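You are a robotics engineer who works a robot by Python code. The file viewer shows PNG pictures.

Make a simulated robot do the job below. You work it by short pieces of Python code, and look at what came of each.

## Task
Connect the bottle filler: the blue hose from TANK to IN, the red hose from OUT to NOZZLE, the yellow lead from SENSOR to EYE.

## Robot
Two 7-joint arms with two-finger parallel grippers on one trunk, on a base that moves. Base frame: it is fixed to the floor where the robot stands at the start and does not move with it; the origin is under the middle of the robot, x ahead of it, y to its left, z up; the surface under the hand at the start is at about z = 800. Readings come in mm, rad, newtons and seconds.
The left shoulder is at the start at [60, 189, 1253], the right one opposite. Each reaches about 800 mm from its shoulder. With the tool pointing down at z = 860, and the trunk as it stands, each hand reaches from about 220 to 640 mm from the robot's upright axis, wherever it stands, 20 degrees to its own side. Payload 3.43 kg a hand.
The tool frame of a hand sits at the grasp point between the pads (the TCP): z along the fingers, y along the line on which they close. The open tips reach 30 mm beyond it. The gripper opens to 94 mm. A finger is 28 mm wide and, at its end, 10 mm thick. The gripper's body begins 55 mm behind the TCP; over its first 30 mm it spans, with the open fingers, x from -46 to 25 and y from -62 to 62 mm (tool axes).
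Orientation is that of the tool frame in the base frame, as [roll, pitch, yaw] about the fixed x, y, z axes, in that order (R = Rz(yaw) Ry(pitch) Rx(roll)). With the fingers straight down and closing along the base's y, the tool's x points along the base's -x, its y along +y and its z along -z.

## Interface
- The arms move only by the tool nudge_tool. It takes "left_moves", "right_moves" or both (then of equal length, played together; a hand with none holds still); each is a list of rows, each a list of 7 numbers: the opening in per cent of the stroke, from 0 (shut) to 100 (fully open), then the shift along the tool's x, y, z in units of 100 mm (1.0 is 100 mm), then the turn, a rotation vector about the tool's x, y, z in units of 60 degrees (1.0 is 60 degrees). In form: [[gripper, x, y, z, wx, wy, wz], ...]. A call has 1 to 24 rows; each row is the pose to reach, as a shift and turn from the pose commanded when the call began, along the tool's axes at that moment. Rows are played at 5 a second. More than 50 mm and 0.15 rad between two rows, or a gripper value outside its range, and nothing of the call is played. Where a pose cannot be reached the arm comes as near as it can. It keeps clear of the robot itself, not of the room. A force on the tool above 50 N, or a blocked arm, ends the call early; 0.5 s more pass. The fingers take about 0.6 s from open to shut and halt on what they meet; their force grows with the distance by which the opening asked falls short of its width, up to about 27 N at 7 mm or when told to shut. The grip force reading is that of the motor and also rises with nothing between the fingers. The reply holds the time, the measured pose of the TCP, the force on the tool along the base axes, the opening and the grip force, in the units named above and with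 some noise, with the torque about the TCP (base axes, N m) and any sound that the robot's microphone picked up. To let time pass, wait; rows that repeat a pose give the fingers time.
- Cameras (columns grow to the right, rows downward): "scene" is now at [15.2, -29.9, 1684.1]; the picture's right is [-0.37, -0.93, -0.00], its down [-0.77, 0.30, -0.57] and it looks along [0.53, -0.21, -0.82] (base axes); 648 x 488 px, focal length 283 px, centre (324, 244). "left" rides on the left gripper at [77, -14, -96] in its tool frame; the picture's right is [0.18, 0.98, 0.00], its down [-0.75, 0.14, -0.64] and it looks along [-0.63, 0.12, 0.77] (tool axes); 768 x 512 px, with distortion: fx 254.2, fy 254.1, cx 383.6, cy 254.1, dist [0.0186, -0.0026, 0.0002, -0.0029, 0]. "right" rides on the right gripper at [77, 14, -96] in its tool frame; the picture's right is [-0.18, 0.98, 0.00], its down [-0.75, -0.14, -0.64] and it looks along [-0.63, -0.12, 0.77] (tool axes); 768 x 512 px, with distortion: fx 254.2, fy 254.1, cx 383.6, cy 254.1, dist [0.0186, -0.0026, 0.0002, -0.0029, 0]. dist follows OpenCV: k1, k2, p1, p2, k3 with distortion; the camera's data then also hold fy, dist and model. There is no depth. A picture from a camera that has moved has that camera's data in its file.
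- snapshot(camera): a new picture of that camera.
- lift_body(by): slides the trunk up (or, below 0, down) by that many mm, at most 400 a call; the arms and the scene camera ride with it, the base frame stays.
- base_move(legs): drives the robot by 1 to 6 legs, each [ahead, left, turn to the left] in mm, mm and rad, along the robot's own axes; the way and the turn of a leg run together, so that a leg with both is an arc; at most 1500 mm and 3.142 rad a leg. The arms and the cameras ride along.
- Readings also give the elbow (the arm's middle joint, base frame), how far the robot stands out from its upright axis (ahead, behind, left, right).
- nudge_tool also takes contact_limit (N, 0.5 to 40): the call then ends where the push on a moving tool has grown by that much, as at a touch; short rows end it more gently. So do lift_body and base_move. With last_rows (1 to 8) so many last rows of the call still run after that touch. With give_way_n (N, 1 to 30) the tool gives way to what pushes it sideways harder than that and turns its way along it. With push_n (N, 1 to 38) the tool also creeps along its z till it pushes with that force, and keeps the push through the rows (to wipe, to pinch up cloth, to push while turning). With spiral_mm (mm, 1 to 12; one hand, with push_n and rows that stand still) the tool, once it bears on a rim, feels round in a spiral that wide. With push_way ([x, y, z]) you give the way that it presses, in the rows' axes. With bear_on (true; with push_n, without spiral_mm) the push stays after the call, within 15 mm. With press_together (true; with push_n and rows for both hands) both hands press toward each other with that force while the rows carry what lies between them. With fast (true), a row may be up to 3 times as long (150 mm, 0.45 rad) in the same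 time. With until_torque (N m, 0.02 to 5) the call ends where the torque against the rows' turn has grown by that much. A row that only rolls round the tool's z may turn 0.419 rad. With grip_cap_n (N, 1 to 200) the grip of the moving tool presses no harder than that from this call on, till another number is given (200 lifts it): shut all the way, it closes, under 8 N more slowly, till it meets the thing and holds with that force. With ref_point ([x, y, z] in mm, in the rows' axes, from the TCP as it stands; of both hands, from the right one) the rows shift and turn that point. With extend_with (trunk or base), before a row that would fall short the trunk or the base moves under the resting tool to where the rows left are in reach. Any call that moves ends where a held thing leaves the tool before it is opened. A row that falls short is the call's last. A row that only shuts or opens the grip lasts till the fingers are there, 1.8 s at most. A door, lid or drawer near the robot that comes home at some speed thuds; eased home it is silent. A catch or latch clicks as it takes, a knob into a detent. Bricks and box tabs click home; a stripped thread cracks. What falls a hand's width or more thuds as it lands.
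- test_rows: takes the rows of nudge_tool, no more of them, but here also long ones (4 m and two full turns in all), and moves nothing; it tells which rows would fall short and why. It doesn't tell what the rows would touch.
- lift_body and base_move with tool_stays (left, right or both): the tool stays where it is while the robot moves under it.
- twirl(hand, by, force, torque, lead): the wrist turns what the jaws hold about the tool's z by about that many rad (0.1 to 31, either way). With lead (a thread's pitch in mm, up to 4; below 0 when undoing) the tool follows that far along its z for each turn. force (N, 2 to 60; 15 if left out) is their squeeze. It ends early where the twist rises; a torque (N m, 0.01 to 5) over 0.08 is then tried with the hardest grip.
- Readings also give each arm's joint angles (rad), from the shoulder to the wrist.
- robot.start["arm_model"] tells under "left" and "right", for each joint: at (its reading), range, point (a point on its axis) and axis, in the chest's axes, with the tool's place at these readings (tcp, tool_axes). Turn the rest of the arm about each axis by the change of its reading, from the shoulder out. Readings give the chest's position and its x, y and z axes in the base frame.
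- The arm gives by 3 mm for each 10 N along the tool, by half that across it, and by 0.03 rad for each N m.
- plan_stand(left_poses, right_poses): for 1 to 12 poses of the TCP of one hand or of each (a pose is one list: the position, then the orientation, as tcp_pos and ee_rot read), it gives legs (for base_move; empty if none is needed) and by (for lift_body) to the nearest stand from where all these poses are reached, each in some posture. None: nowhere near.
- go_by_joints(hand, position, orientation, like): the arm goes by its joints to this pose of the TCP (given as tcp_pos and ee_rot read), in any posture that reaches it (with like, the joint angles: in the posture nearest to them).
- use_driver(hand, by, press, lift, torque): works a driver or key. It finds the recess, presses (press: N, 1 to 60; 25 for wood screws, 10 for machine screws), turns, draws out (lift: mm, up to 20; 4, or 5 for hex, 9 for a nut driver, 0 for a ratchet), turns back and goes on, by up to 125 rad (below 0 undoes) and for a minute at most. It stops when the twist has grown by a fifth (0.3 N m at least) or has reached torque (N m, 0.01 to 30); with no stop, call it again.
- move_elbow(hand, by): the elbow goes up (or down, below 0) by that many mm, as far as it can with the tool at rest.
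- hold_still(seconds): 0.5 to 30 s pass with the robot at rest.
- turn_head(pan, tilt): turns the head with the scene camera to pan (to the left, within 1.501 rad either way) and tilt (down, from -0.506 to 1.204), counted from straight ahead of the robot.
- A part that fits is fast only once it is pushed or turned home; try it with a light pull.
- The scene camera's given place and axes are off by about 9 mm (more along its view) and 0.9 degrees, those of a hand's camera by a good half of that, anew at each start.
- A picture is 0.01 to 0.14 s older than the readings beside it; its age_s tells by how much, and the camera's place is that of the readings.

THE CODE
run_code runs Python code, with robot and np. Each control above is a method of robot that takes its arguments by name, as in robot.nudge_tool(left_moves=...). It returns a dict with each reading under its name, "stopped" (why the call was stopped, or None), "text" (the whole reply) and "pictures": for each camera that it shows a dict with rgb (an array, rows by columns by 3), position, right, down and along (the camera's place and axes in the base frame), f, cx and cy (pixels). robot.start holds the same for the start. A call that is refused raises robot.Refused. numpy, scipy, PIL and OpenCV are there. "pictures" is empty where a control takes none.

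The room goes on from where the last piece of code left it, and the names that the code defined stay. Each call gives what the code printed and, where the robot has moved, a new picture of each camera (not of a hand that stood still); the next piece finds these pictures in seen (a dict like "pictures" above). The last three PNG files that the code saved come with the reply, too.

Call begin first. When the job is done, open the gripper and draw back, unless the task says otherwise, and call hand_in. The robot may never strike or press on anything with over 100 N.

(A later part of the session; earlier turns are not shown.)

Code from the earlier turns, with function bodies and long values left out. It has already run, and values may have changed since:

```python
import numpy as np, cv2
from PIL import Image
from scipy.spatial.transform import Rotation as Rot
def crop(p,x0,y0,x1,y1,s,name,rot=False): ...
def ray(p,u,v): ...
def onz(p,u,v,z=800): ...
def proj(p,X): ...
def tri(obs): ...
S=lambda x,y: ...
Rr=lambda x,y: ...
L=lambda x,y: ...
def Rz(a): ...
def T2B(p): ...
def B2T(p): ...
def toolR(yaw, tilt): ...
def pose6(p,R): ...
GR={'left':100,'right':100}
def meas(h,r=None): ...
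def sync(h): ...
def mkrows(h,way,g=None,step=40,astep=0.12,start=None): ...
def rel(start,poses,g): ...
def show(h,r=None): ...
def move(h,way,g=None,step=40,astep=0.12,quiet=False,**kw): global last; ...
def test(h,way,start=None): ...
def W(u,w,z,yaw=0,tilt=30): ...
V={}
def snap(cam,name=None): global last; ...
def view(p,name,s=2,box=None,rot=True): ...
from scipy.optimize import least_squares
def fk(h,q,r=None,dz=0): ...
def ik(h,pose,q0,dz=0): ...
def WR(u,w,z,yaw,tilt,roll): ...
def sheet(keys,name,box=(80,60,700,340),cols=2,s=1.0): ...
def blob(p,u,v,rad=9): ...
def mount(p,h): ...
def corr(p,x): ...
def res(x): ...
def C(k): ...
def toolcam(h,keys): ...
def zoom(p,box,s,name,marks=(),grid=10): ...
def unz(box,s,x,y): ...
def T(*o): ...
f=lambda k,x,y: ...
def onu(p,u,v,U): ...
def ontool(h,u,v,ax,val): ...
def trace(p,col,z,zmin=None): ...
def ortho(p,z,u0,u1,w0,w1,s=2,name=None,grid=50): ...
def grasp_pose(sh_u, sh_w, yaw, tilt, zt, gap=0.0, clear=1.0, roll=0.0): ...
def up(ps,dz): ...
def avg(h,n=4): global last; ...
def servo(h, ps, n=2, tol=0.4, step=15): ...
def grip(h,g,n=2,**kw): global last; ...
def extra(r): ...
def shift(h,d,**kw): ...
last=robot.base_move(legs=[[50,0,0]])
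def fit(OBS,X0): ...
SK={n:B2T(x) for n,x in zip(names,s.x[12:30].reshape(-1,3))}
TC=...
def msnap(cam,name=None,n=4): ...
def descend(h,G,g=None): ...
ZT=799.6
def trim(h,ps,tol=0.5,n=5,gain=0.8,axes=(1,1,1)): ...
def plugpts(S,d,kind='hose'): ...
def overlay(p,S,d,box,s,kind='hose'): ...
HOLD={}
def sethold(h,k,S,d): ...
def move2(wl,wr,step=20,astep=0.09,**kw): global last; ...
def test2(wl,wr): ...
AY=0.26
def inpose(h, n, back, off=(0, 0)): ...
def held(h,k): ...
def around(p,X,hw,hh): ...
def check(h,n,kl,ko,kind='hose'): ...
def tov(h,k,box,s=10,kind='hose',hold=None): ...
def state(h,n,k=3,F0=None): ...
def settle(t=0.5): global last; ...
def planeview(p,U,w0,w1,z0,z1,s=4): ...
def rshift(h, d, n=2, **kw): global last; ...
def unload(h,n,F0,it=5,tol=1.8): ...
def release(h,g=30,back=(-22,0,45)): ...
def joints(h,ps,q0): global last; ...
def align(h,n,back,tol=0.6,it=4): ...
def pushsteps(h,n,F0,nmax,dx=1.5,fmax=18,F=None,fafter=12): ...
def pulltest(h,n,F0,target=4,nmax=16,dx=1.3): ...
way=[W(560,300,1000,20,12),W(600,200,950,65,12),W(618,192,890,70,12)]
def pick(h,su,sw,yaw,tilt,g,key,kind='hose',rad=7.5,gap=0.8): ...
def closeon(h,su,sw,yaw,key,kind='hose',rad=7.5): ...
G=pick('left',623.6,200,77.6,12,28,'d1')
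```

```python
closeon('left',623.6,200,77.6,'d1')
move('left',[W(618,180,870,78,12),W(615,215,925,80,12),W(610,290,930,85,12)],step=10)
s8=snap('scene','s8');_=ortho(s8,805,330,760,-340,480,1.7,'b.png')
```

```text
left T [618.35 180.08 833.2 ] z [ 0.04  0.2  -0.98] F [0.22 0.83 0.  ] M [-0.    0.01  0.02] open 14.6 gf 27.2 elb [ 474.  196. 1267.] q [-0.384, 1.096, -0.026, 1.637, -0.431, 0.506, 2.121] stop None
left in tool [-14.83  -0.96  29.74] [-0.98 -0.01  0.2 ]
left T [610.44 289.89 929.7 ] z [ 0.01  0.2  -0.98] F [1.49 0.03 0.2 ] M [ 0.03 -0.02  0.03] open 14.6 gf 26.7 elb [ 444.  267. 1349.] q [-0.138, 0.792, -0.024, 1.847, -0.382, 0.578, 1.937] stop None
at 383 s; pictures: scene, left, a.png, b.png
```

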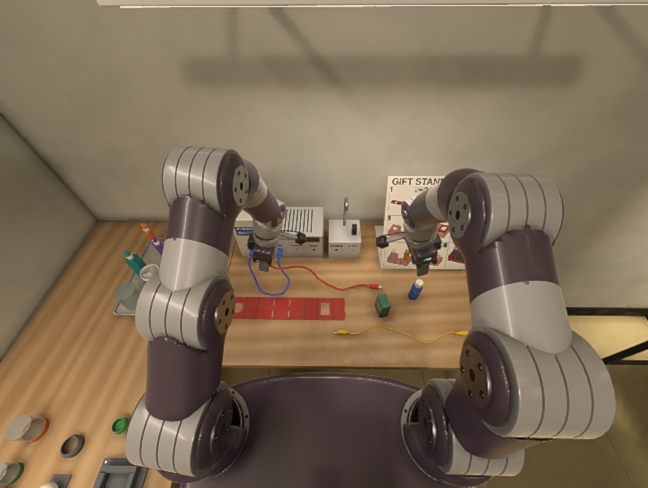

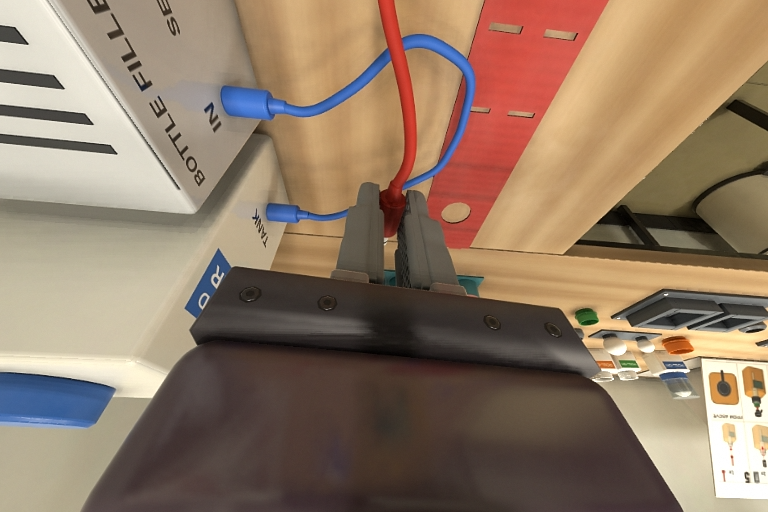

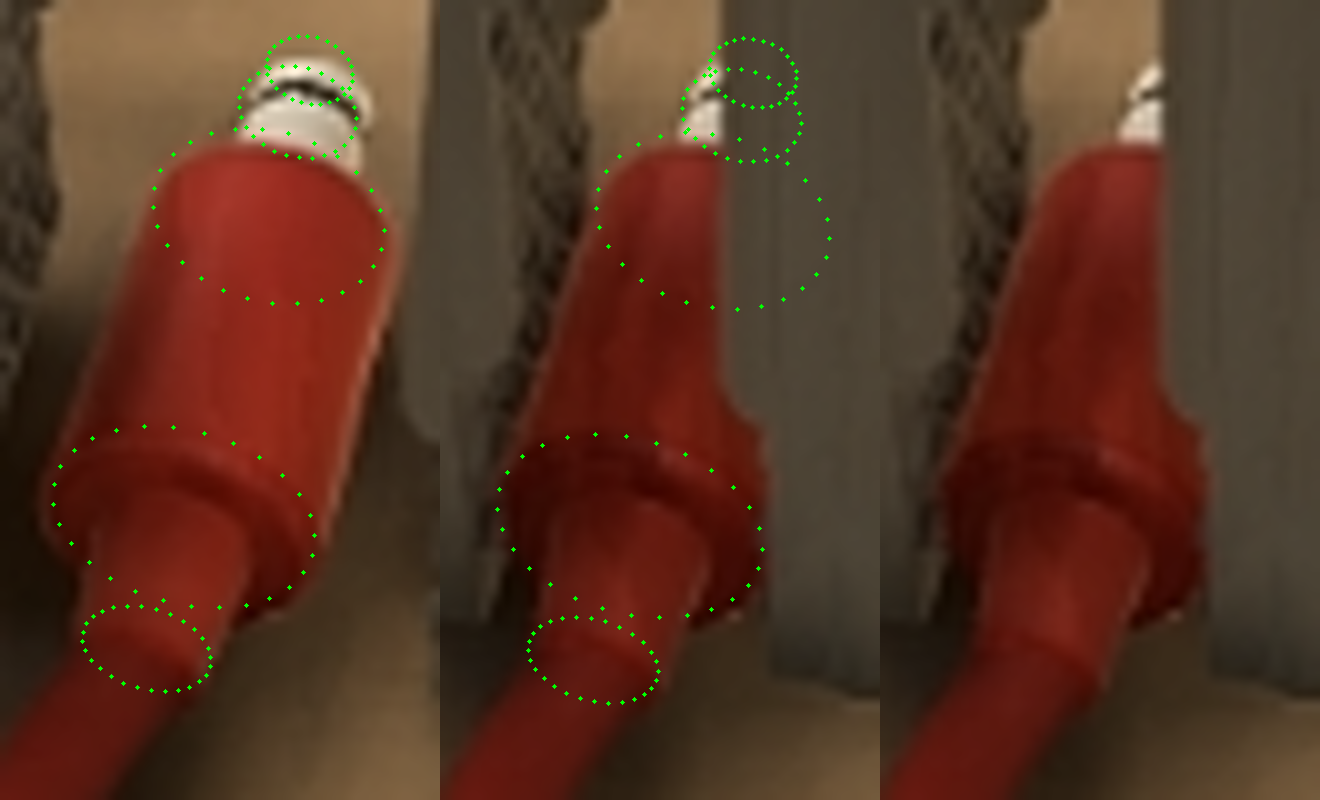

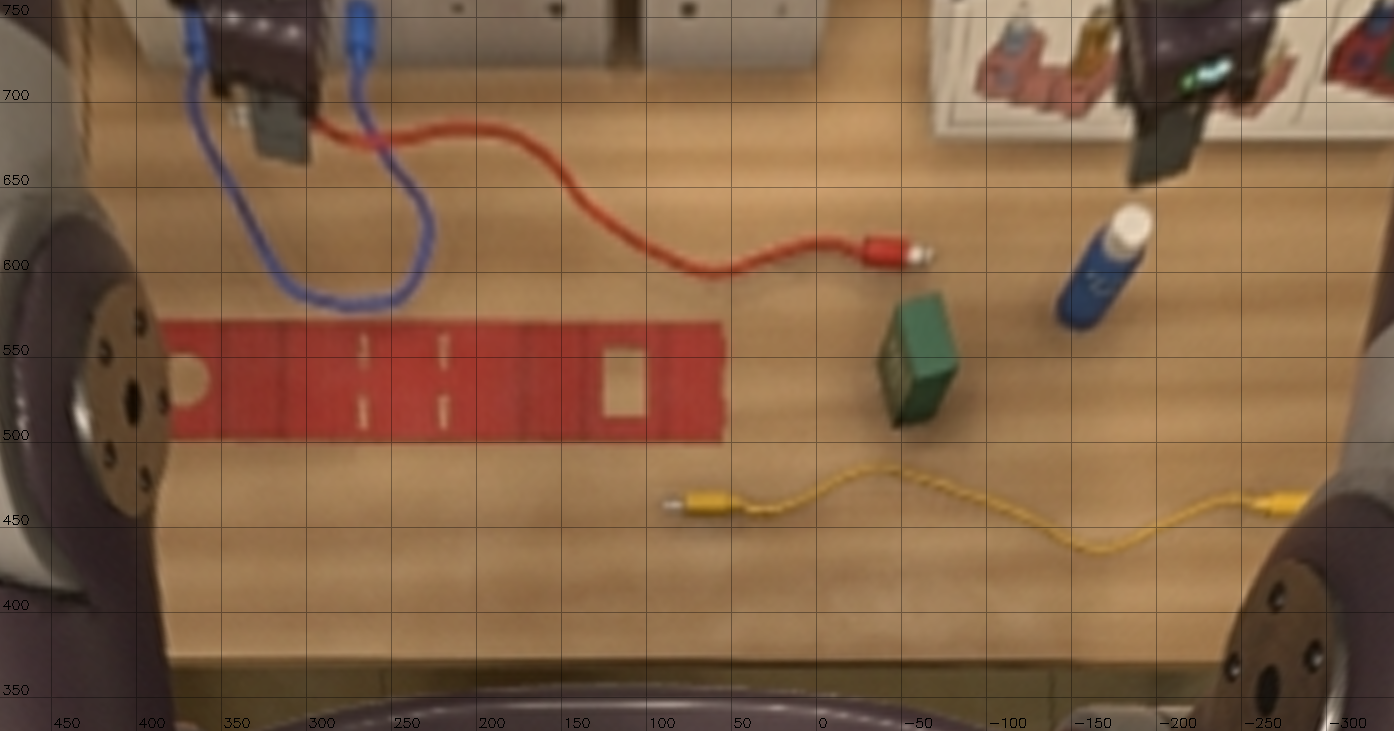

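```python
HOLD['left']=(HOLD['left'][0]+[1.0,0.1,0.2],HOLD['left'][1])
way=[W(602,-40,950,-90,12),W(603,-32,885,-92,12)]
test('right',way)
move('right',way,step=20,g=28)
msnap('right','c6')
_=ortho(C('c6'),ZT+7.5,530,660,-100,20,8,'a.png',grid=10)
```

```text
every row is in reach
right T [603.29 -32.07 884.2 ] z [-0.01 -0.21 -0.98] F [ 0.77 -0.35 -0.1 ] M [0.02 0.03 0.01] open 26.6 gf 0.0 elb [ 427.  -30. 1294.] q [-0.204, 0.469, 0.853, 1.236, -0.339, 0.661, 2.096] stop None
at 387 s; pictures: scene, right, a.png
```

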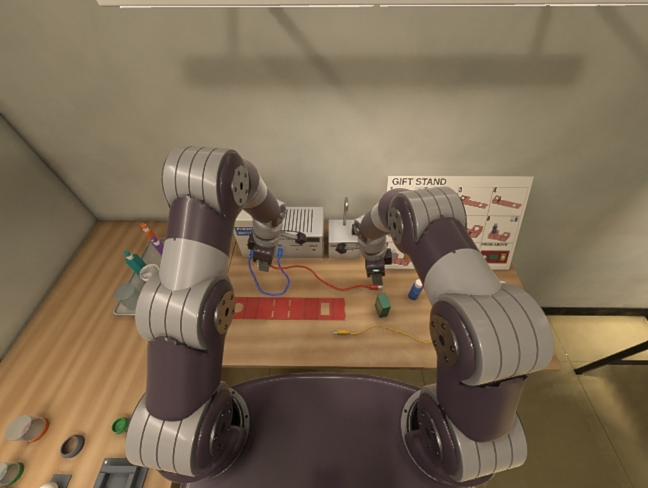

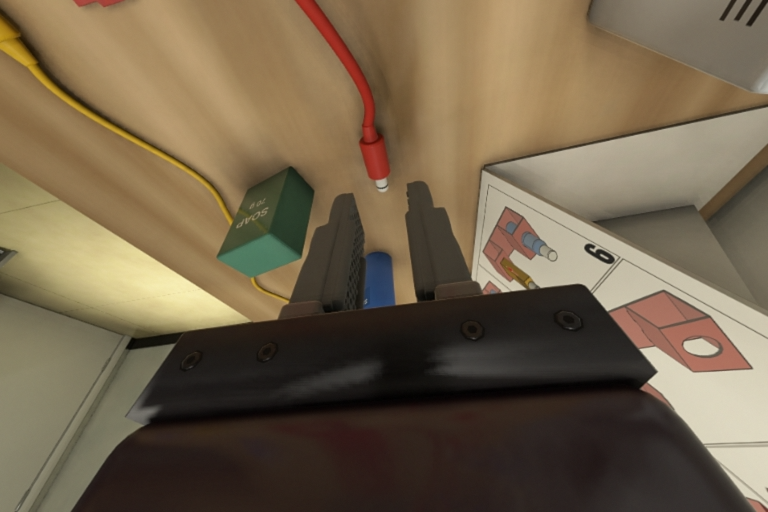

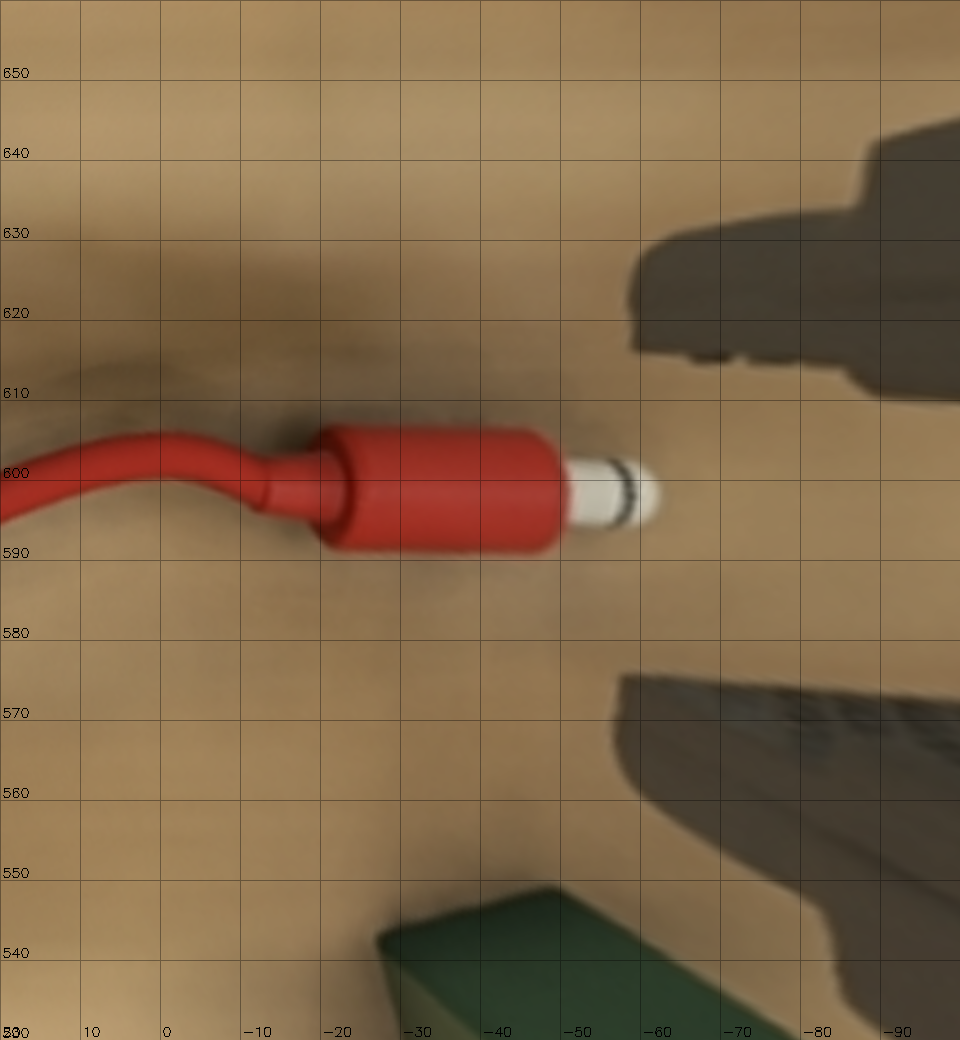

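```python
G=pick('right',598.6,-46,-90.8,12,28,'d2',gap=1.2)
p,R=meas('right');e=B2T(p-G[0])
if abs(e[2])<1.8 and abs(e[1])<2.5:
    closeon('right',598.6,-46,-90.8,'d2')
```

```text
servo err [-0.46  0.19  0.44] [ 0.37 -0.32  0.36] F [-0.26  0.29  0.13]
  >> stopped in row 8 (right hand): the force on the tool changed by as much as was asked; the commanded pose now lies on the row's line, as far along as the tool got
lowest tip z [np.float64(800.82), np.float64(800.97)] err [-0.4   0.32  0.74] F [-0.28  0.64  0.23]
right T [598.8  -24.79 832.6 ] z [ 0.   -0.2  -0.98] F [-0.16  0.15  0.8 ] M [-0.01 -0.04  0.  ] open 13.7 gf 26.7 elb [ 442.  -19. 1255.] q [-0.222, 0.597, 0.888, 1.164, -0.377, 0.567, 2.136] stop None
right in tool [-15.63  -0.11  29.25] [-0.98 -0.01  0.2 ]
at 404 s; pictures: scene, right, a.png
```

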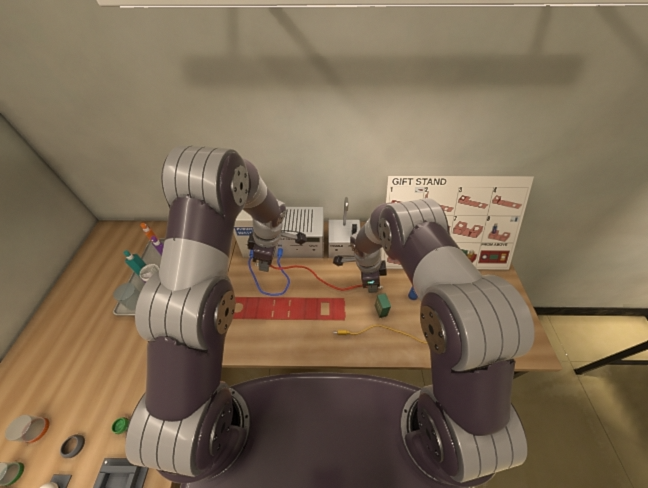

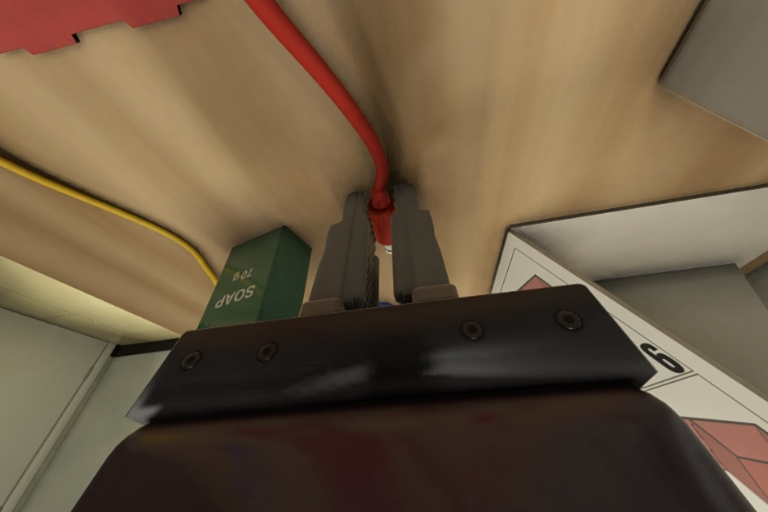

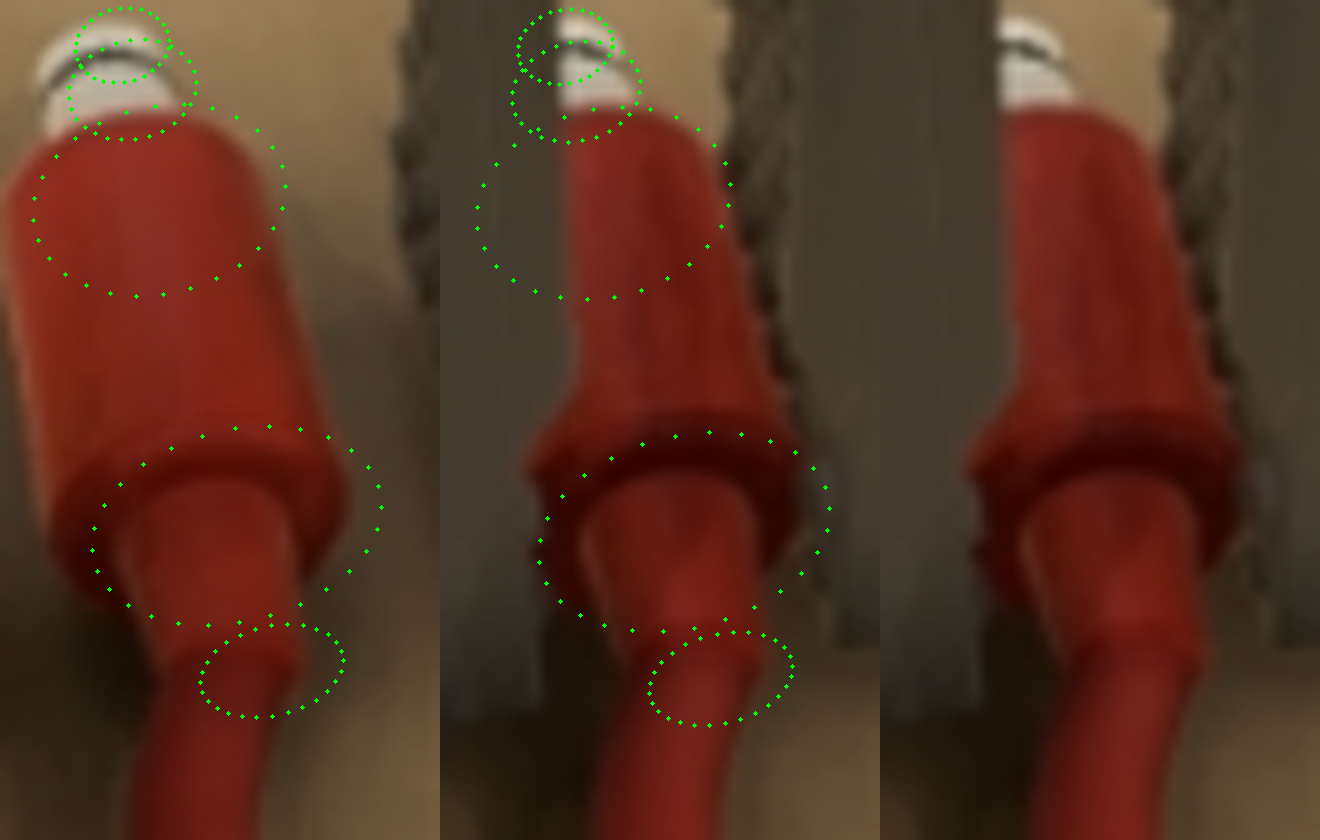

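```python
HOLD['right']=(HOLD['right'][0]+[0.2,0.5,0],HOLD['right'][1])
wl=[W(610,285,940,85,12),W(600,235,945,45,12),W(615,165,930,0,12),up(inpose('left','OUT',45),15),inpose('left','OUT',30)]
wr=[W(599,-15,935,-88,12),W(590,-10,950,-45,12),W(595,-15,950,-10,12),W(610,-15,940,-5,12),W(615,-15,935,-5,12)]
test2(wl,wr)
move2(wl,wr,step=15)
e,F0=align('left','OUT',19)
msnap('left','e1');msnap('right','e2');check('left','OUT','e1','e2')
```

```text
every row is in reach
left T [665.35 156.83 874.1 ] z [ 0.19 -0.01 -0.98] F [0.47 0.18 0.1 ] M [-0.01 -0.01  0.04] open 14.6 gf 27.2 elb [ 466.  212. 1296.] q [-0.332, 0.997, -0.026, 1.646, -0.169, 0.34, 0.476] stop None
right T [616.31 -14.89 934.2 ] z [ 0.21 -0.03 -0.98] F [ 0.04 -0.09 -0.6 ] M [-0.04 -0.03  0.02] open 13.7 gf 27.1 elb [ 399.  -41. 1347.] q [-0.169, 0.316, 0.738, 1.527, -0.176, 0.363, 0.429] stop None
left shoulder-socket [-23.03  -2.02   0.05] dir [ 0.02 -0.57] F [0.24 0.13 0.13] open 14.6
left shoulder-socket [-22.42   0.42   1.18] dir [ 0.02 -0.57] F [-0.06  0.34 -0.03] open 14.6
left shoulder-socket [-22.     0.36  -1.52] dir [ 0.02 -0.57] F [ 0.72  0.17 -0.27] open 14.6
left shoulder-socket [-21.64  -0.03   0.05] dir [ 0.02 -0.57] F [ 0.04 -0.48 -0.23] open 14.6
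shoulder-socket [-21.64  -0.13   0.05] dir [57.3   0.02 -0.57]
at 423 s; pictures: scene, right, left, a.png, b.png
```

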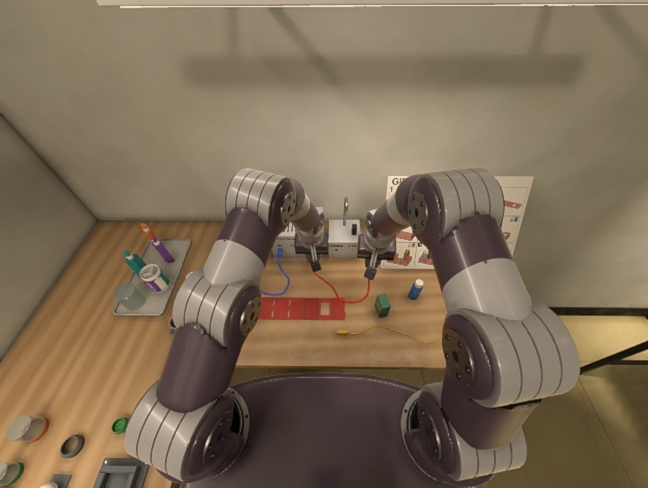

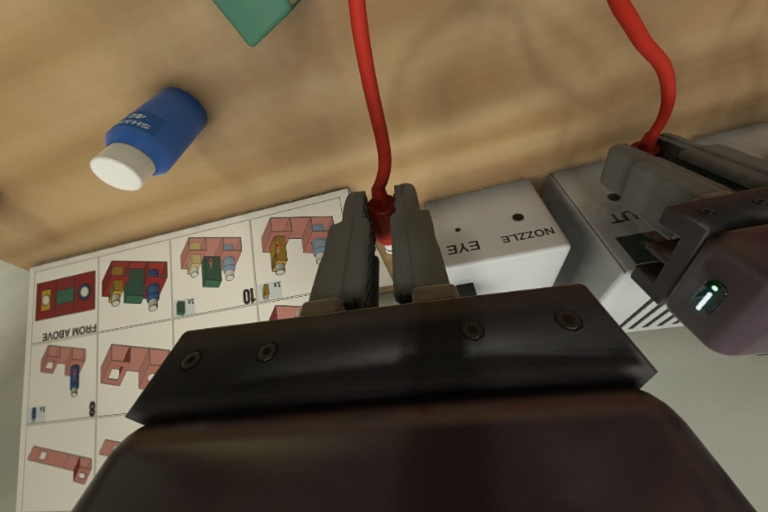

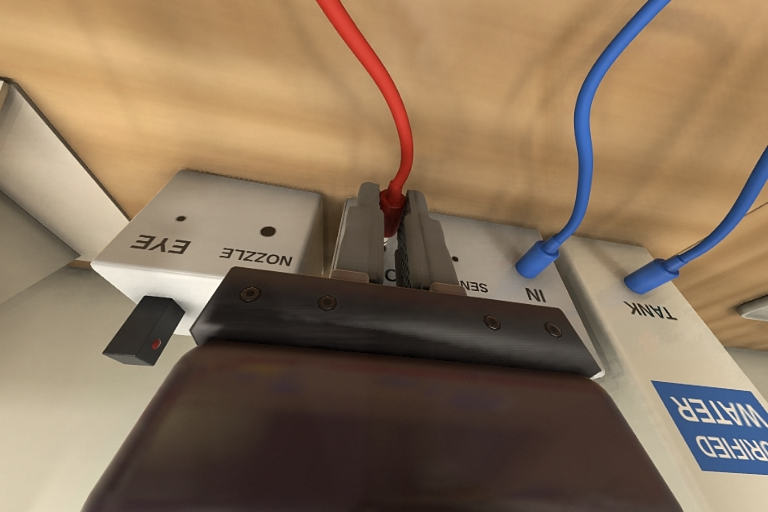

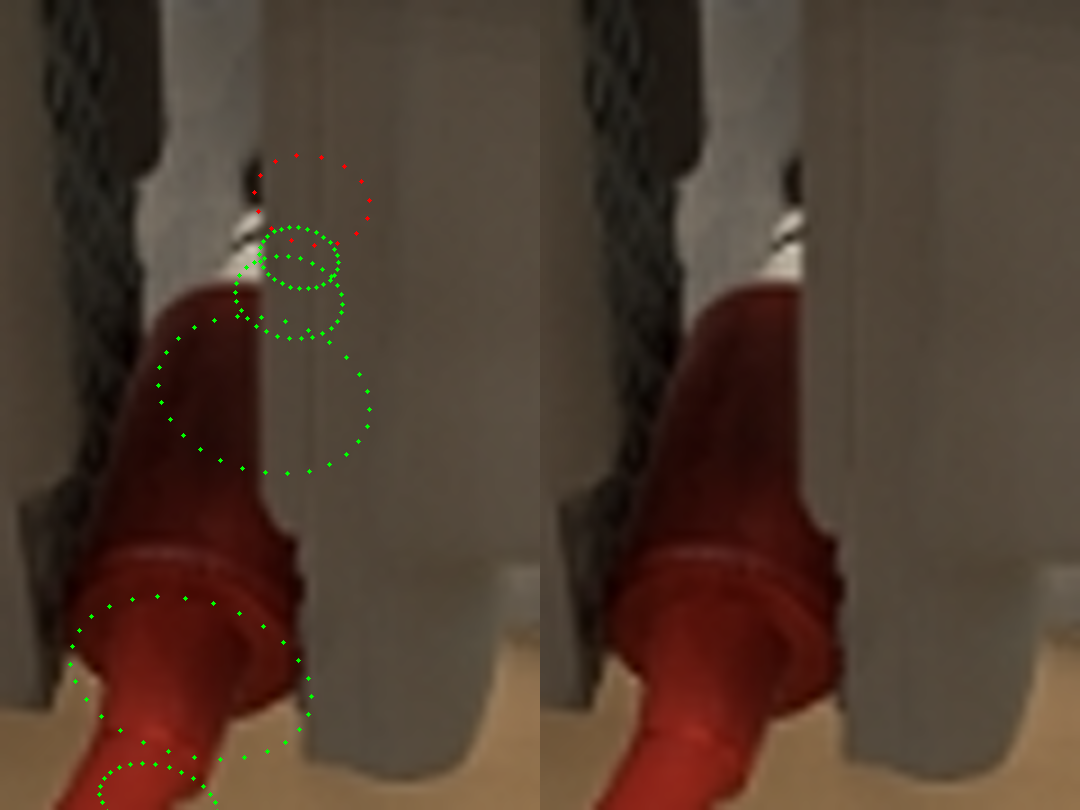

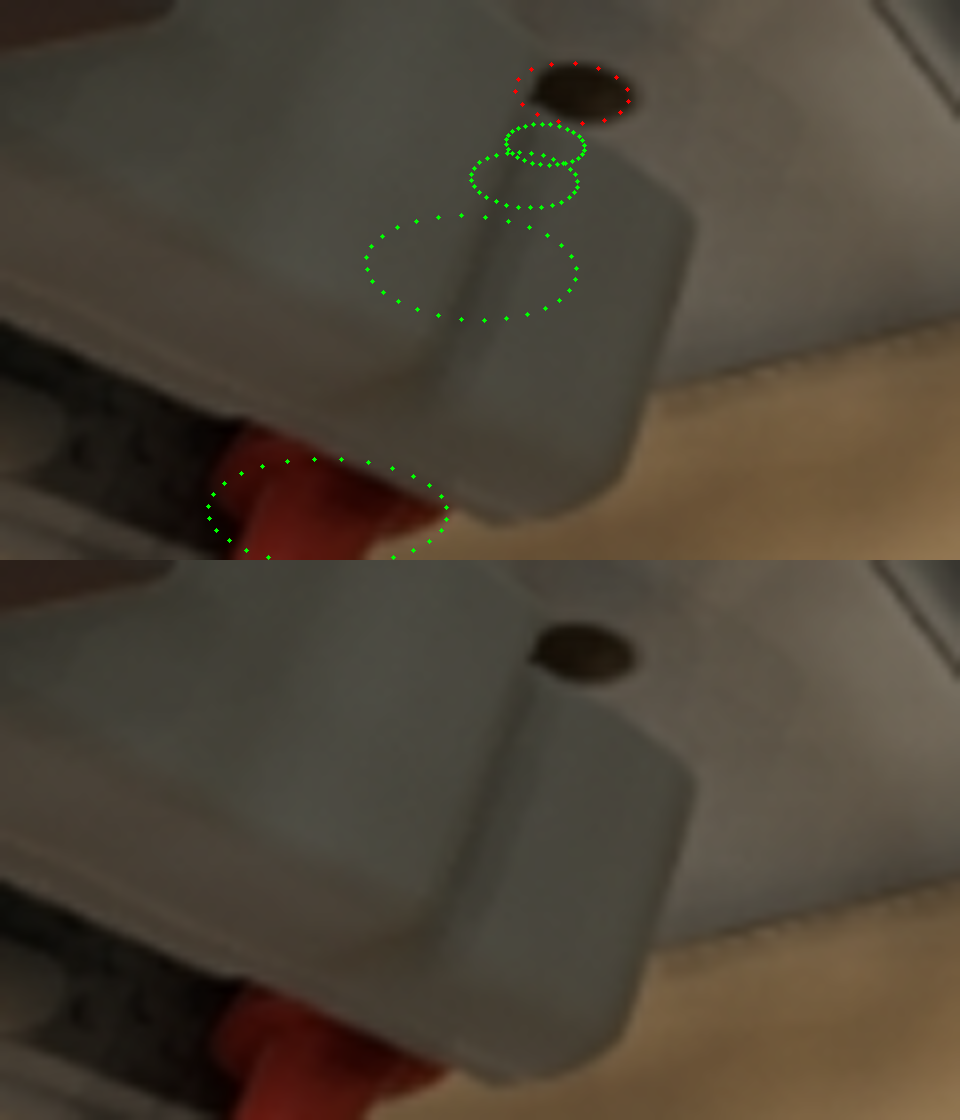

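```python
for k in ('d1a','d1b','e1'): print(k,mount(C(k),'left')[0], np.degrees(Rot.from_matrix(mount(C(k),'left')[1]@np.stack([TC['left'][a] for a in('right','down','along')],1).T).as_rotvec()))
print(HOLD)
bx=(368,172,412,252)
Image.fromarray(np.hstack([tov('left','d1b',bx),tov('left','e1',bx),tov('right','e2',(360,172,404,252))])).save('a.png')
for k,ns in (('e1',['SEN','NOZ','EYE']),('e2',['NOZ','EYE'])):
    for n in ns:
        uv=proj(C(k),T2B(SK[n]))[0];b=blob(V[k],*uv,rad=13 if n in('OUT','NOZ') else 7);print(k,n,np.array(b[:2])-uv)
for i in range(8):
    settle();p=snap('left');print(B2T(p['L'][0]),B2T(C(p)['position']),mount(C(p),'left')[0])
```

```text
d1a [  75.88  -18.92 -103.67] [-0.08  0.03  0.1 ]
d1b [  76.18  -18.55 -103.6 ] [ 0.08 -0.1   0.11]
e1 [  73.85  -16.24 -103.44] [-0.01 -0.07  0.16]
{'left': (array([-13.83,   0.1 ,  29.94]), array([-0.98,  0.  ,  0.2 ])), 'right': (array([-15.43,   0.5 ,  29.25]), array([-0.98,  0.  ,  0.2 ]))}
e1 SEN [1.06 1.39]
e1 NOZ [1.15 1.27]
e1 EYE [1.07 1.26]
e2 NOZ [-0.52 -0.06]
e2 EYE [-0.46  0.09]
[672.18 157.72 875.5 ] [579.7  141.93 962.75] [  73.85  -16.24 -103.44]
[672.18 157.72 875.5 ] [579.7  141.93 962.76] [  73.85  -16.24 -103.44]
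[672.18 157.72 875.5 ] [579.7  141.93 962.76] [  73.85  -16.24 -103.44]
[672.18 157.72 875.5 ] [579.7  141.93 962.76] [  73.85  -16.24 -103.44]
[672.09 157.69 875.5 ] [579.7  141.93 962.75] [  73.76  -16.21 -103.42]
[672.18 157.72 875.5 ] [579.7  141.93 962.76] [  73.85  -16.24 -103.44]
[672.18 157.72 875.5 ] [579.7  141.93 962.75] [  73.85  -16.24 -103.44]
[672.18 157.72 875.5 ] [579.7  141.93 962.75] [  73.85  -16.24 -103.44]
at 427 s; pictures: scene, a.png
```

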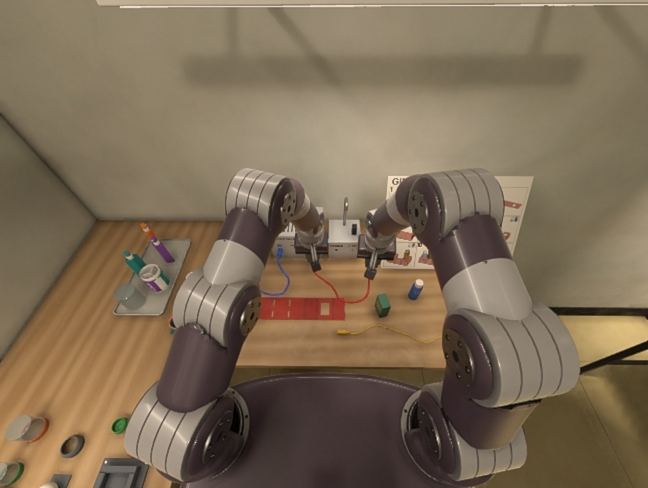

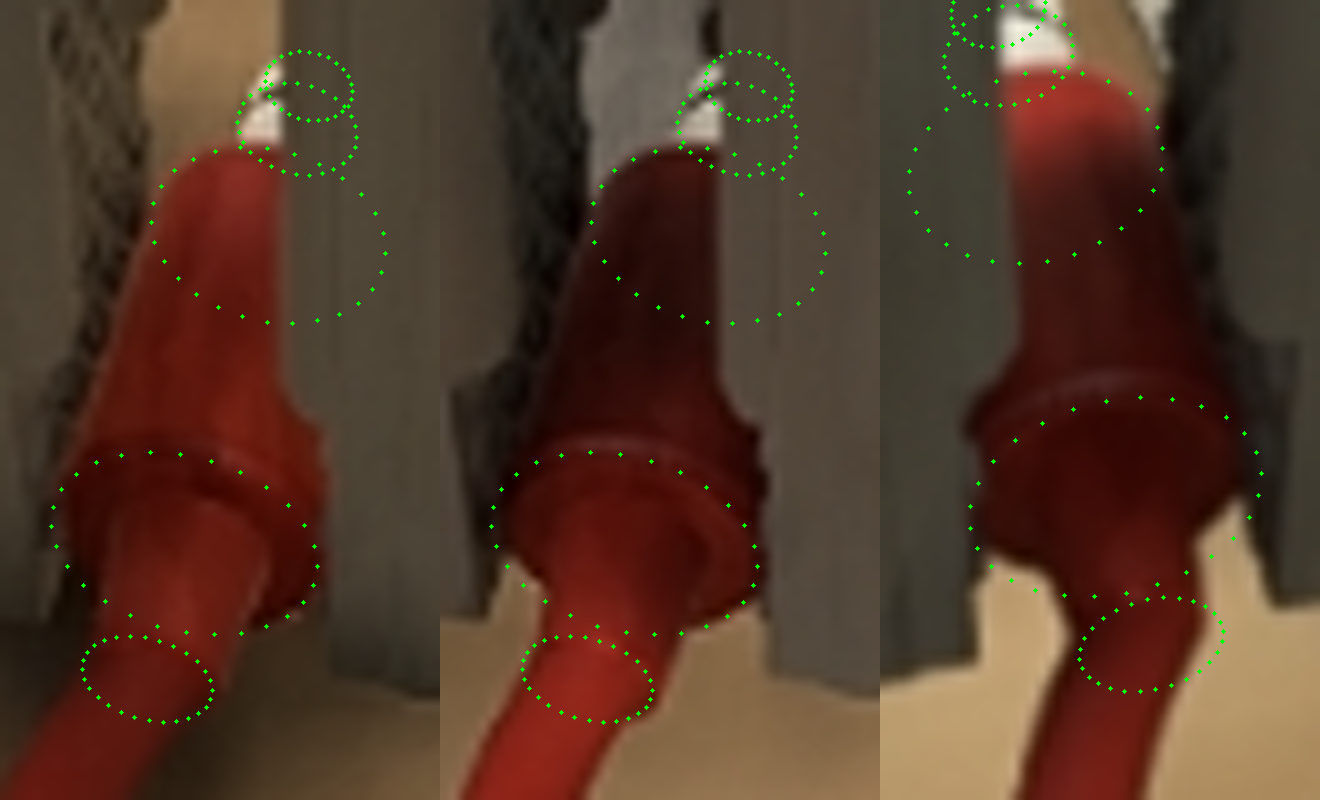

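```python
def camfix(p,ns,verbose=False):
    c=C(p);O=[]
    for n in ns:
        X=T2B(SK[n]);uv=proj(c,X)[0]
        rr=np.abs(proj(c,[T2B(SK[n]+[0,a,b]) for a,b in((4.5,0),(-4.5,0),(0,4.5),(0,-4.5))])-uv).max()*(0.5 if n in('SEN','EYE') else 1)
        b=blob(c,*uv,rad=int(rr*1.2+5))
        if np.hypot(b[0]-uv[0],b[1]-uv[1])<5: O.append((X,b[:2]))
        else: print('skip',n,b,uv)
    def res(x):
        q=corr(c,x);return np.r_[np.concatenate([(proj(q,X)[0]-uv)/0.2 for X,uv in O]),x[:3]/0.8,x[3:]/0.0015]
    s_=least_squares(res,np.zeros(6))
    if verbose: print('fix',s_.x[:3],'px',s_.fun[:-6]*.2)
    return corr(c,s_.x)
def toolfromcam(h,c):
    Rc=np.stack([c['right'],c['down'],c['along']],1);Rt=np.stack([TC[h][a] for a in('right','down','along')],1)
    R=Rc@Rt.T;return c['position']-R@TC[h]['position'],R
def vstate(h,n,ns,key=None,verbose=False):
    p=msnap(h,key,2);c=camfix(p,ns,verbose);t,R=toolfromcam(h,c);s_,d_=HOLD[h]
    e=Rz(-np.radians(AY))@(B2T(t+R@s_)-SK[n]);d=Rz(-np.radians(AY))@B2T(R@d_)
    F=B2T(last[h+'_mean force']) if h+'_mean force' in last else B2T(last[h+'_force'])
    print(h,'vis shoulder',e,'tip',(e+d*PIN)[1:],'dir',d[1:]*57.3,'F',F)
    return e,d,F
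PIN=15
def valign(h,n,ns,tol=0.3,it=4):
    for i in range(it):
        e,d,F=vstate(h,n,ns,verbose=(i==0));t=(e+d*PIN)[1:]
        if np.abs(t).max()<tol or i==it-1: break
        rshift(h,[0.5,-t[0],-t[1]],n=1)
    return e,F
HOLD['left']=(HOLD['left'][0]+[-0.4,0,-0.1],HOLD['left'][1])
e,F0=valign('left','OUT',['SEN','NOZ','EYE'])
```

```text
fix [-0.68 -0.81  0.11] px [ 0.01 -0.07 -0.08  0.01  0.04  0.02]
left vis shoulder [-20.08   0.4    0.68] tip [0.3  0.54] dir [-0.39 -0.53] F [-0.01  0.07 -0.08]
left vis shoulder [-19.41  -0.6    0.1 ] tip [-0.71 -0.05] dir [-0.4  -0.58] F [ 0.26  0.   -0.13]
left vis shoulder [-19.56   0.01   0.12] tip [-0.06 -0.01] dir [-0.27 -0.49] F [-0.38 -0.06  0.03]
at 431 s; pictures: scene
```

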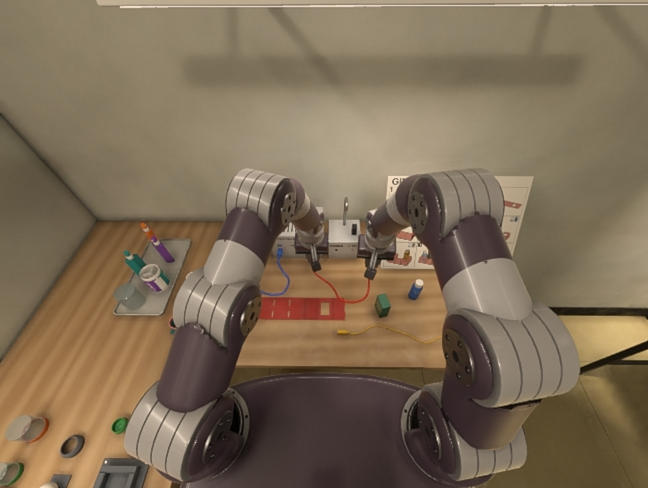

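```python
def vpush(h,n,ns,F0,nmax,dx=1.5,fmax=20,fafter=12,F=None):
    snapped=False;es=[]
    for i in range(nmax):
        lat=np.zeros(2) if F is None else np.clip(np.where(np.abs((F-F0)[1:])>2,(F-F0)[1:],0)*0.15,-.7,.7)
        rshift(h,[dx,lat[0],lat[1]])
        snapped|='heard' in last['text']
        e,d,F=vstate(h,n,ns);es.append(e[0])
        if -(F-F0)[0]>fmax or e[0]>1.5 or np.abs(F-F0)[1:].max()>10: break
        if snapped and e[0]>-1.2 and -(F-F0)[0]>fafter and len(es)>1 and es[-1]-es[-2]<0.4: break
    return e,F
ns=['SEN','NOZ','EYE']
rshift('left',[-e[0]-9,0,0],n=11,contact_limit=4)
e,d,F=vstate('left','OUT',ns)
if e[0]>-12.5: e,F=vpush('left','OUT',ns,F0,16,F=F)
show('left')
```

```text
>> stopped in row 11 (left hand): the force on the tool changed by as much as was asked; the commanded pose now lies on the row's line, as far along as the tool got
left vis shoulder [-8.9   0.6  -0.48] tip [ 0.54 -0.62] dir [-0.25 -0.54] F [ 0.35  1.22 -0.23]
left vis shoulder [-8.94  0.52 -0.4 ] tip [ 0.48 -0.56] dir [-0.15 -0.6 ] F [-2.63  2.59  0.39]
left vis shoulder [-7.98  0.66 -0.51] tip [ 0.58 -0.7 ] dir [-0.32 -0.74] F [-4.75  0.69  0.  ]
left vis shoulder [-5.89  0.67 -0.43] tip [ 0.59 -0.63] dir [-0.29 -0.78] F [-2.99  0.66 -0.1 ]
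left vis shoulder [-5.27  0.67 -0.46] tip [ 0.6  -0.64] dir [-0.28 -0.7 ] F [-5.01  0.68  3.03]
left vis shoulder [-4.56  0.74 -0.43] tip [ 0.65 -0.66] dir [-0.36 -0.89] F [-6.47 -0.17  1.31]
left vis shoulder [-4.14  0.66 -0.34] tip [ 0.57 -0.63] dir [-0.34 -1.1 ] F [-7.88 -0.08 -0.34]
left vis shoulder [-3.23  0.76 -0.43] tip [ 0.64 -0.72] dir [-0.44 -1.12] F [-10.88  -0.22   2.43]
left vis shoulder [-2.82  0.72 -0.31] tip [ 0.62 -0.68] dir [-0.39 -1.43] F [-12.62  -1.03   1.1 ]
  >> heard: snap
left vis shoulder [ 0.09  0.69 -0.4 ] tip [ 0.6 -0.7] dir [-0.36 -1.15] F [-9.24 -1.38 -0.61]
left vis shoulder [ 0.3   0.75 -0.44] tip [ 0.66 -0.81] dir [-0.35 -1.43] F [-13.31  -0.97   0.22]
left T [692.49 158.1  874.7 ] z [ 0.18 -0.   -0.98] F [-13.24  -1.21   0.6 ] M [-0.05  0.29  0.01] open 14.6 gf 27.1 elb [ 478.  210. 1277.] q [-0.307, 1.086, -0.066, 1.487, -0.108, 0.464, 0.393] stop None
at 451 s; pictures: scene, left
```

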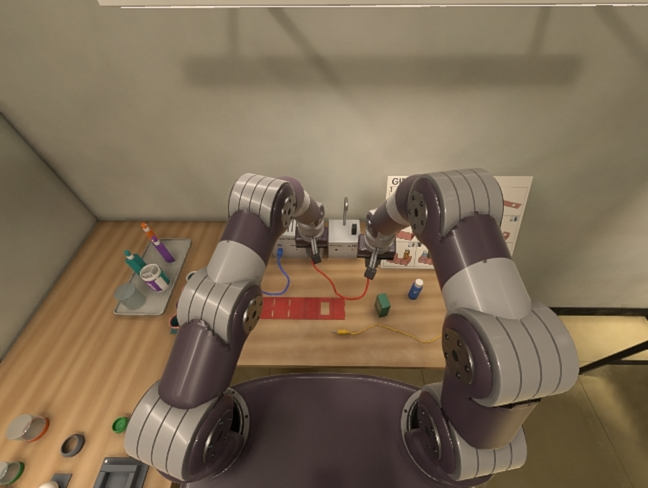

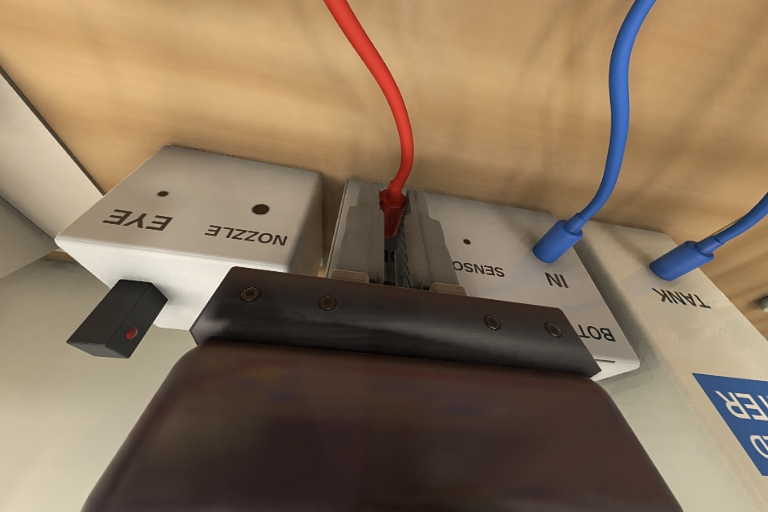

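```python
def vpull(h,n,ns,F0,target=3.5,nmax=16,dx=1.3):
    e0=None;F=None
    for i in range(nmax):
        lat=np.zeros(2) if F is None else np.clip(np.where(np.abs((F-F0)[1:])>1.5,(F-F0)[1:],0)*0.2,-.7,.7)
        rshift(h,[-dx,lat[0],lat[1]])
        e,d,F=vstate(h,n,ns)
        if e0 is None: e0=e[0]
        if (F-F0)[0]>target or e[0]<e0-1.0: break
    return e,F
def vunload(h,n,ns,F0,it=5,tol=1.6):
    for i in range(it):
        e,d,F=vstate(h,n,ns);d=F-F0
        if np.abs(d).max()<tol: break
        rshift(h,np.clip(d*0.3,-3,3))
    return e
e,F=vpull('left','OUT',ns,F0)
if e[0]>-0.8:
    vunload('left','OUT',ns,F0)
    release('left',30)
    move('left',[W(630,200,970,0,12),W(560,300,1010,-10,10)],step=15)
    msnap('left','o4',2);view(V['o4'],'a.png',2,(80,0,700,340))
```

```text
left vis shoulder [ 0.25  0.68 -0.45] tip [ 0.64 -0.79] dir [-0.18 -1.29] F [-8.58 -1.04 -0.41]
left vis shoulder [ 0.27  0.71 -0.49] tip [ 0.66 -0.78] dir [-0.2 -1.1] F [-5.7  -0.8  -0.84]
left vis shoulder [ 0.18  0.7  -0.39] tip [ 0.64 -0.66] dir [-0.22 -1.06] F [-3.96 -2.78 -1.16]
left vis shoulder [ 0.2   0.68 -0.47] tip [ 0.64 -0.68] dir [-0.15 -0.82] F [-2.8   0.03 -2.72]
left vis shoulder [ 0.22  0.66 -0.53] tip [ 0.62 -0.63] dir [-0.16 -0.41] F [ 2.32  0.64 -1.11]
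left vis shoulder [ 0.21  0.66 -0.56] tip [ 0.61 -0.64] dir [-0.19 -0.29] F [ 4.86  1.13 -1.79]
left vis shoulder [ 0.21  0.66 -0.57] tip [ 0.61 -0.64] dir [-0.2  -0.28] F [ 4.62  0.93 -1.68]
left vis shoulder [ 0.19  0.65 -0.55] tip [ 0.6  -0.64] dir [-0.21 -0.35] F [ 2.44  0.89 -1.08]
left vis shoulder [ 0.16  0.65 -0.51] tip [ 0.6  -0.64] dir [-0.2  -0.51] F [-0.25  1.   -0.09]
left T [692.1  158.27 874.6 ] z [ 0.19 -0.   -0.98] F [-2.73 -1.26  0.5 ] M [-0.01  0.06  0.01] open 28.3 gf 0.2 elb [ 474.  213. 1280.] q [-0.311, 1.07, -0.058, 1.51, -0.129, 0.435, 0.415] stop None
left T [669.71 157.74 919.  ] z [ 0.19 -0.   -0.98] F [-0.01  0.32 -0.5 ] M [0.01 0.   0.05] open 28.8 gf 0.0 elb [ 453.  216. 1321.] q [-0.326, 0.911, -0.045, 1.649, -0.138, 0.442, 0.436] stop None
left T [ 560.33  298.04 1009.7 ] z [ 0.17 -0.03 -0.99] F [-0.63 -0.03 -1.  ] M [-0.02 -0.02  0.  ] open 28.8 gf 0.2 elb [ 349.  304. 1427.] q [0.003, 0.393, 0.019, 2.18, 0.094, 0.38, -0.272] stop None
at 474 s; pictures: scene, left, a.png
```

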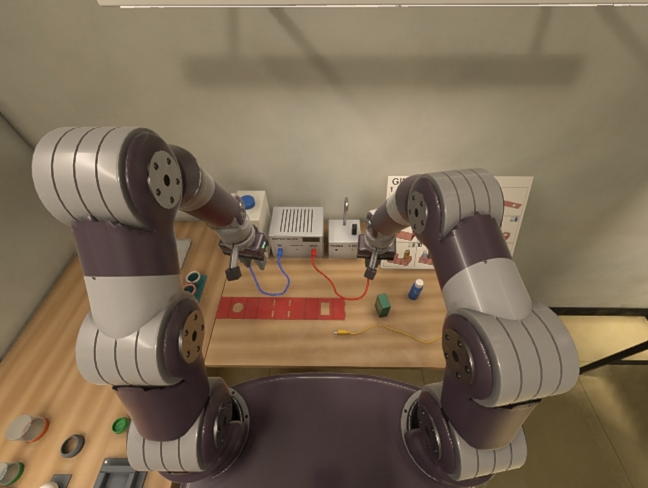

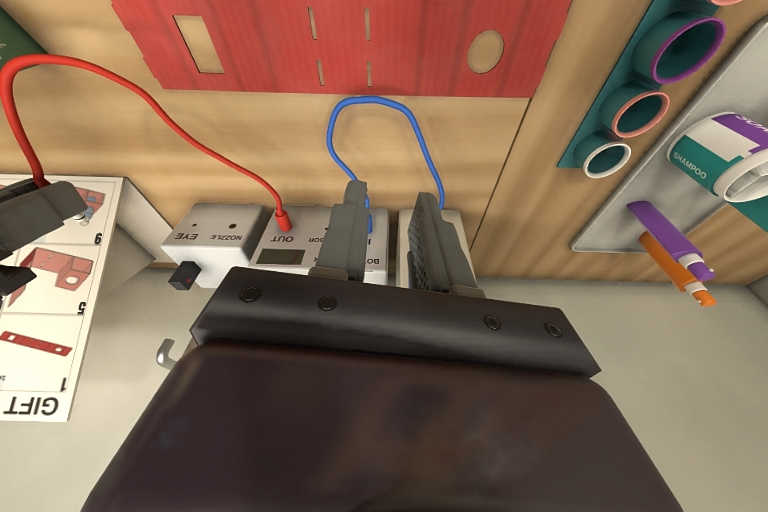

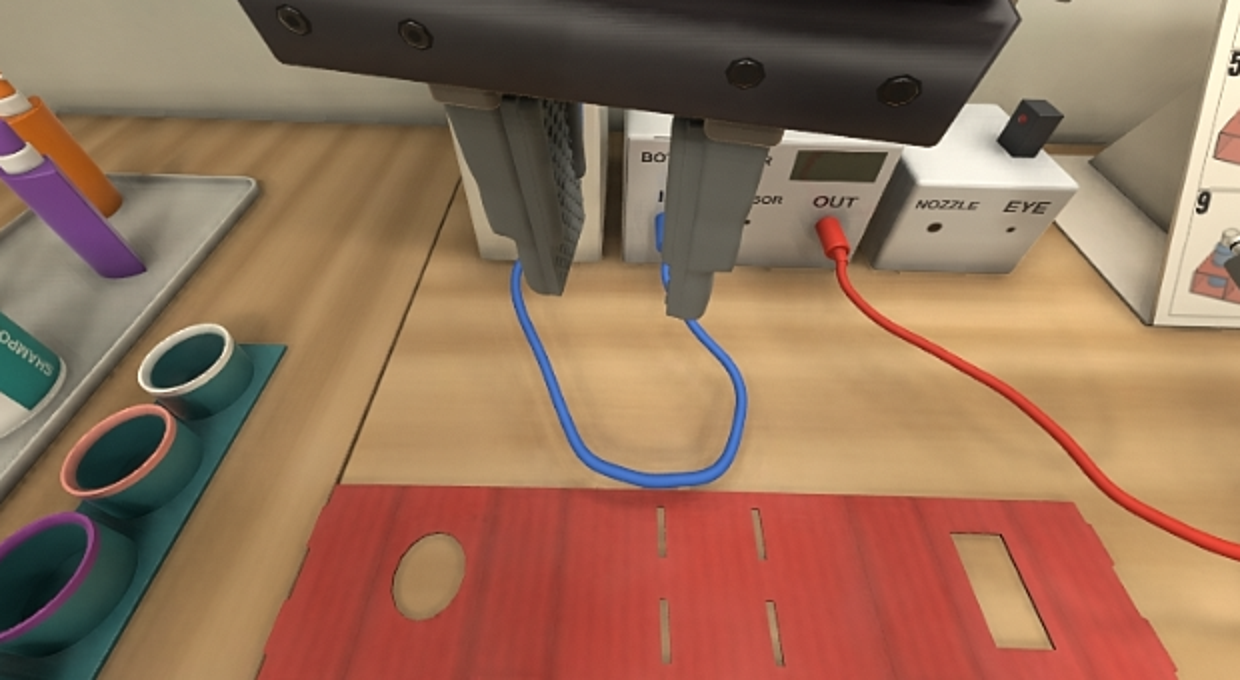

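```python
s_,d_=HOLD['right'];HOLD['right']=(s_+[-0.2,0,0],Rot.from_rotvec([0,np.radians(1.0),0]).apply(d_));print(HOLD['right'])
move('right',[up(inpose('right','NOZ',55),30),inpose('right','NOZ',30),inpose('right','NOZ',21)],step=8)
ns=['SEN','EYE']
e,F0=valign('right','NOZ',ns)
msnap('right','e3',2)
def vcheck(h,n,k,ns,kind='hose',r=4.5):
    c=camfix(V[k],ns);t,R=toolfromcam(h,c);s_,d_=HOLD[h];S_=t+R@s_;bx=around(c,S_,30,45)
    m=[tuple(x) for x in proj(c,plugpts(S_,R@d_,kind))]+[(*x,(255,0,0)) for x in proj(c,[T2B(SK[n]+[0,r*np.cos(t),r*np.sin(t)]) for t in np.linspace(0,6.28,16)])]
    Image.fromarray(np.hstack([zoom(c,bx,9,None,m),zoom(c,bx,9,None)])).save('a.png')
vcheck('right','NOZ','e3',ns)
```

```text
(array([-15.63,   0.5 ,  29.25]), array([-0.98,  0.  ,  0.22]))
right T [673.31  83.33 870.8 ] z [ 0.22 -0.01 -0.98] F [-0.05  0.41 -0.5 ] M [-0.02 -0.02 -0.02] open 13.7 gf 27.0 elb [ 449.   18. 1270.] q [-0.351, 0.712, 0.63, 1.159, -0.194, 0.442, 0.527] stop None
fix [0.12 0.84 0.34] px [-0.    0.04  0.01 -0.01]
right vis shoulder [-19.12  -0.49  -1.68] tip [-0.58 -1.68] dir [-0.33  0.03] F [-0.11 -0.16 -0.16]
right vis shoulder [-19.    -0.12   0.09] tip [-0.22  0.1 ] dir [-0.39  0.06] F [ 0.39 -0.07 -0.04]
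at 482 s; pictures: scene, right, a.png
```

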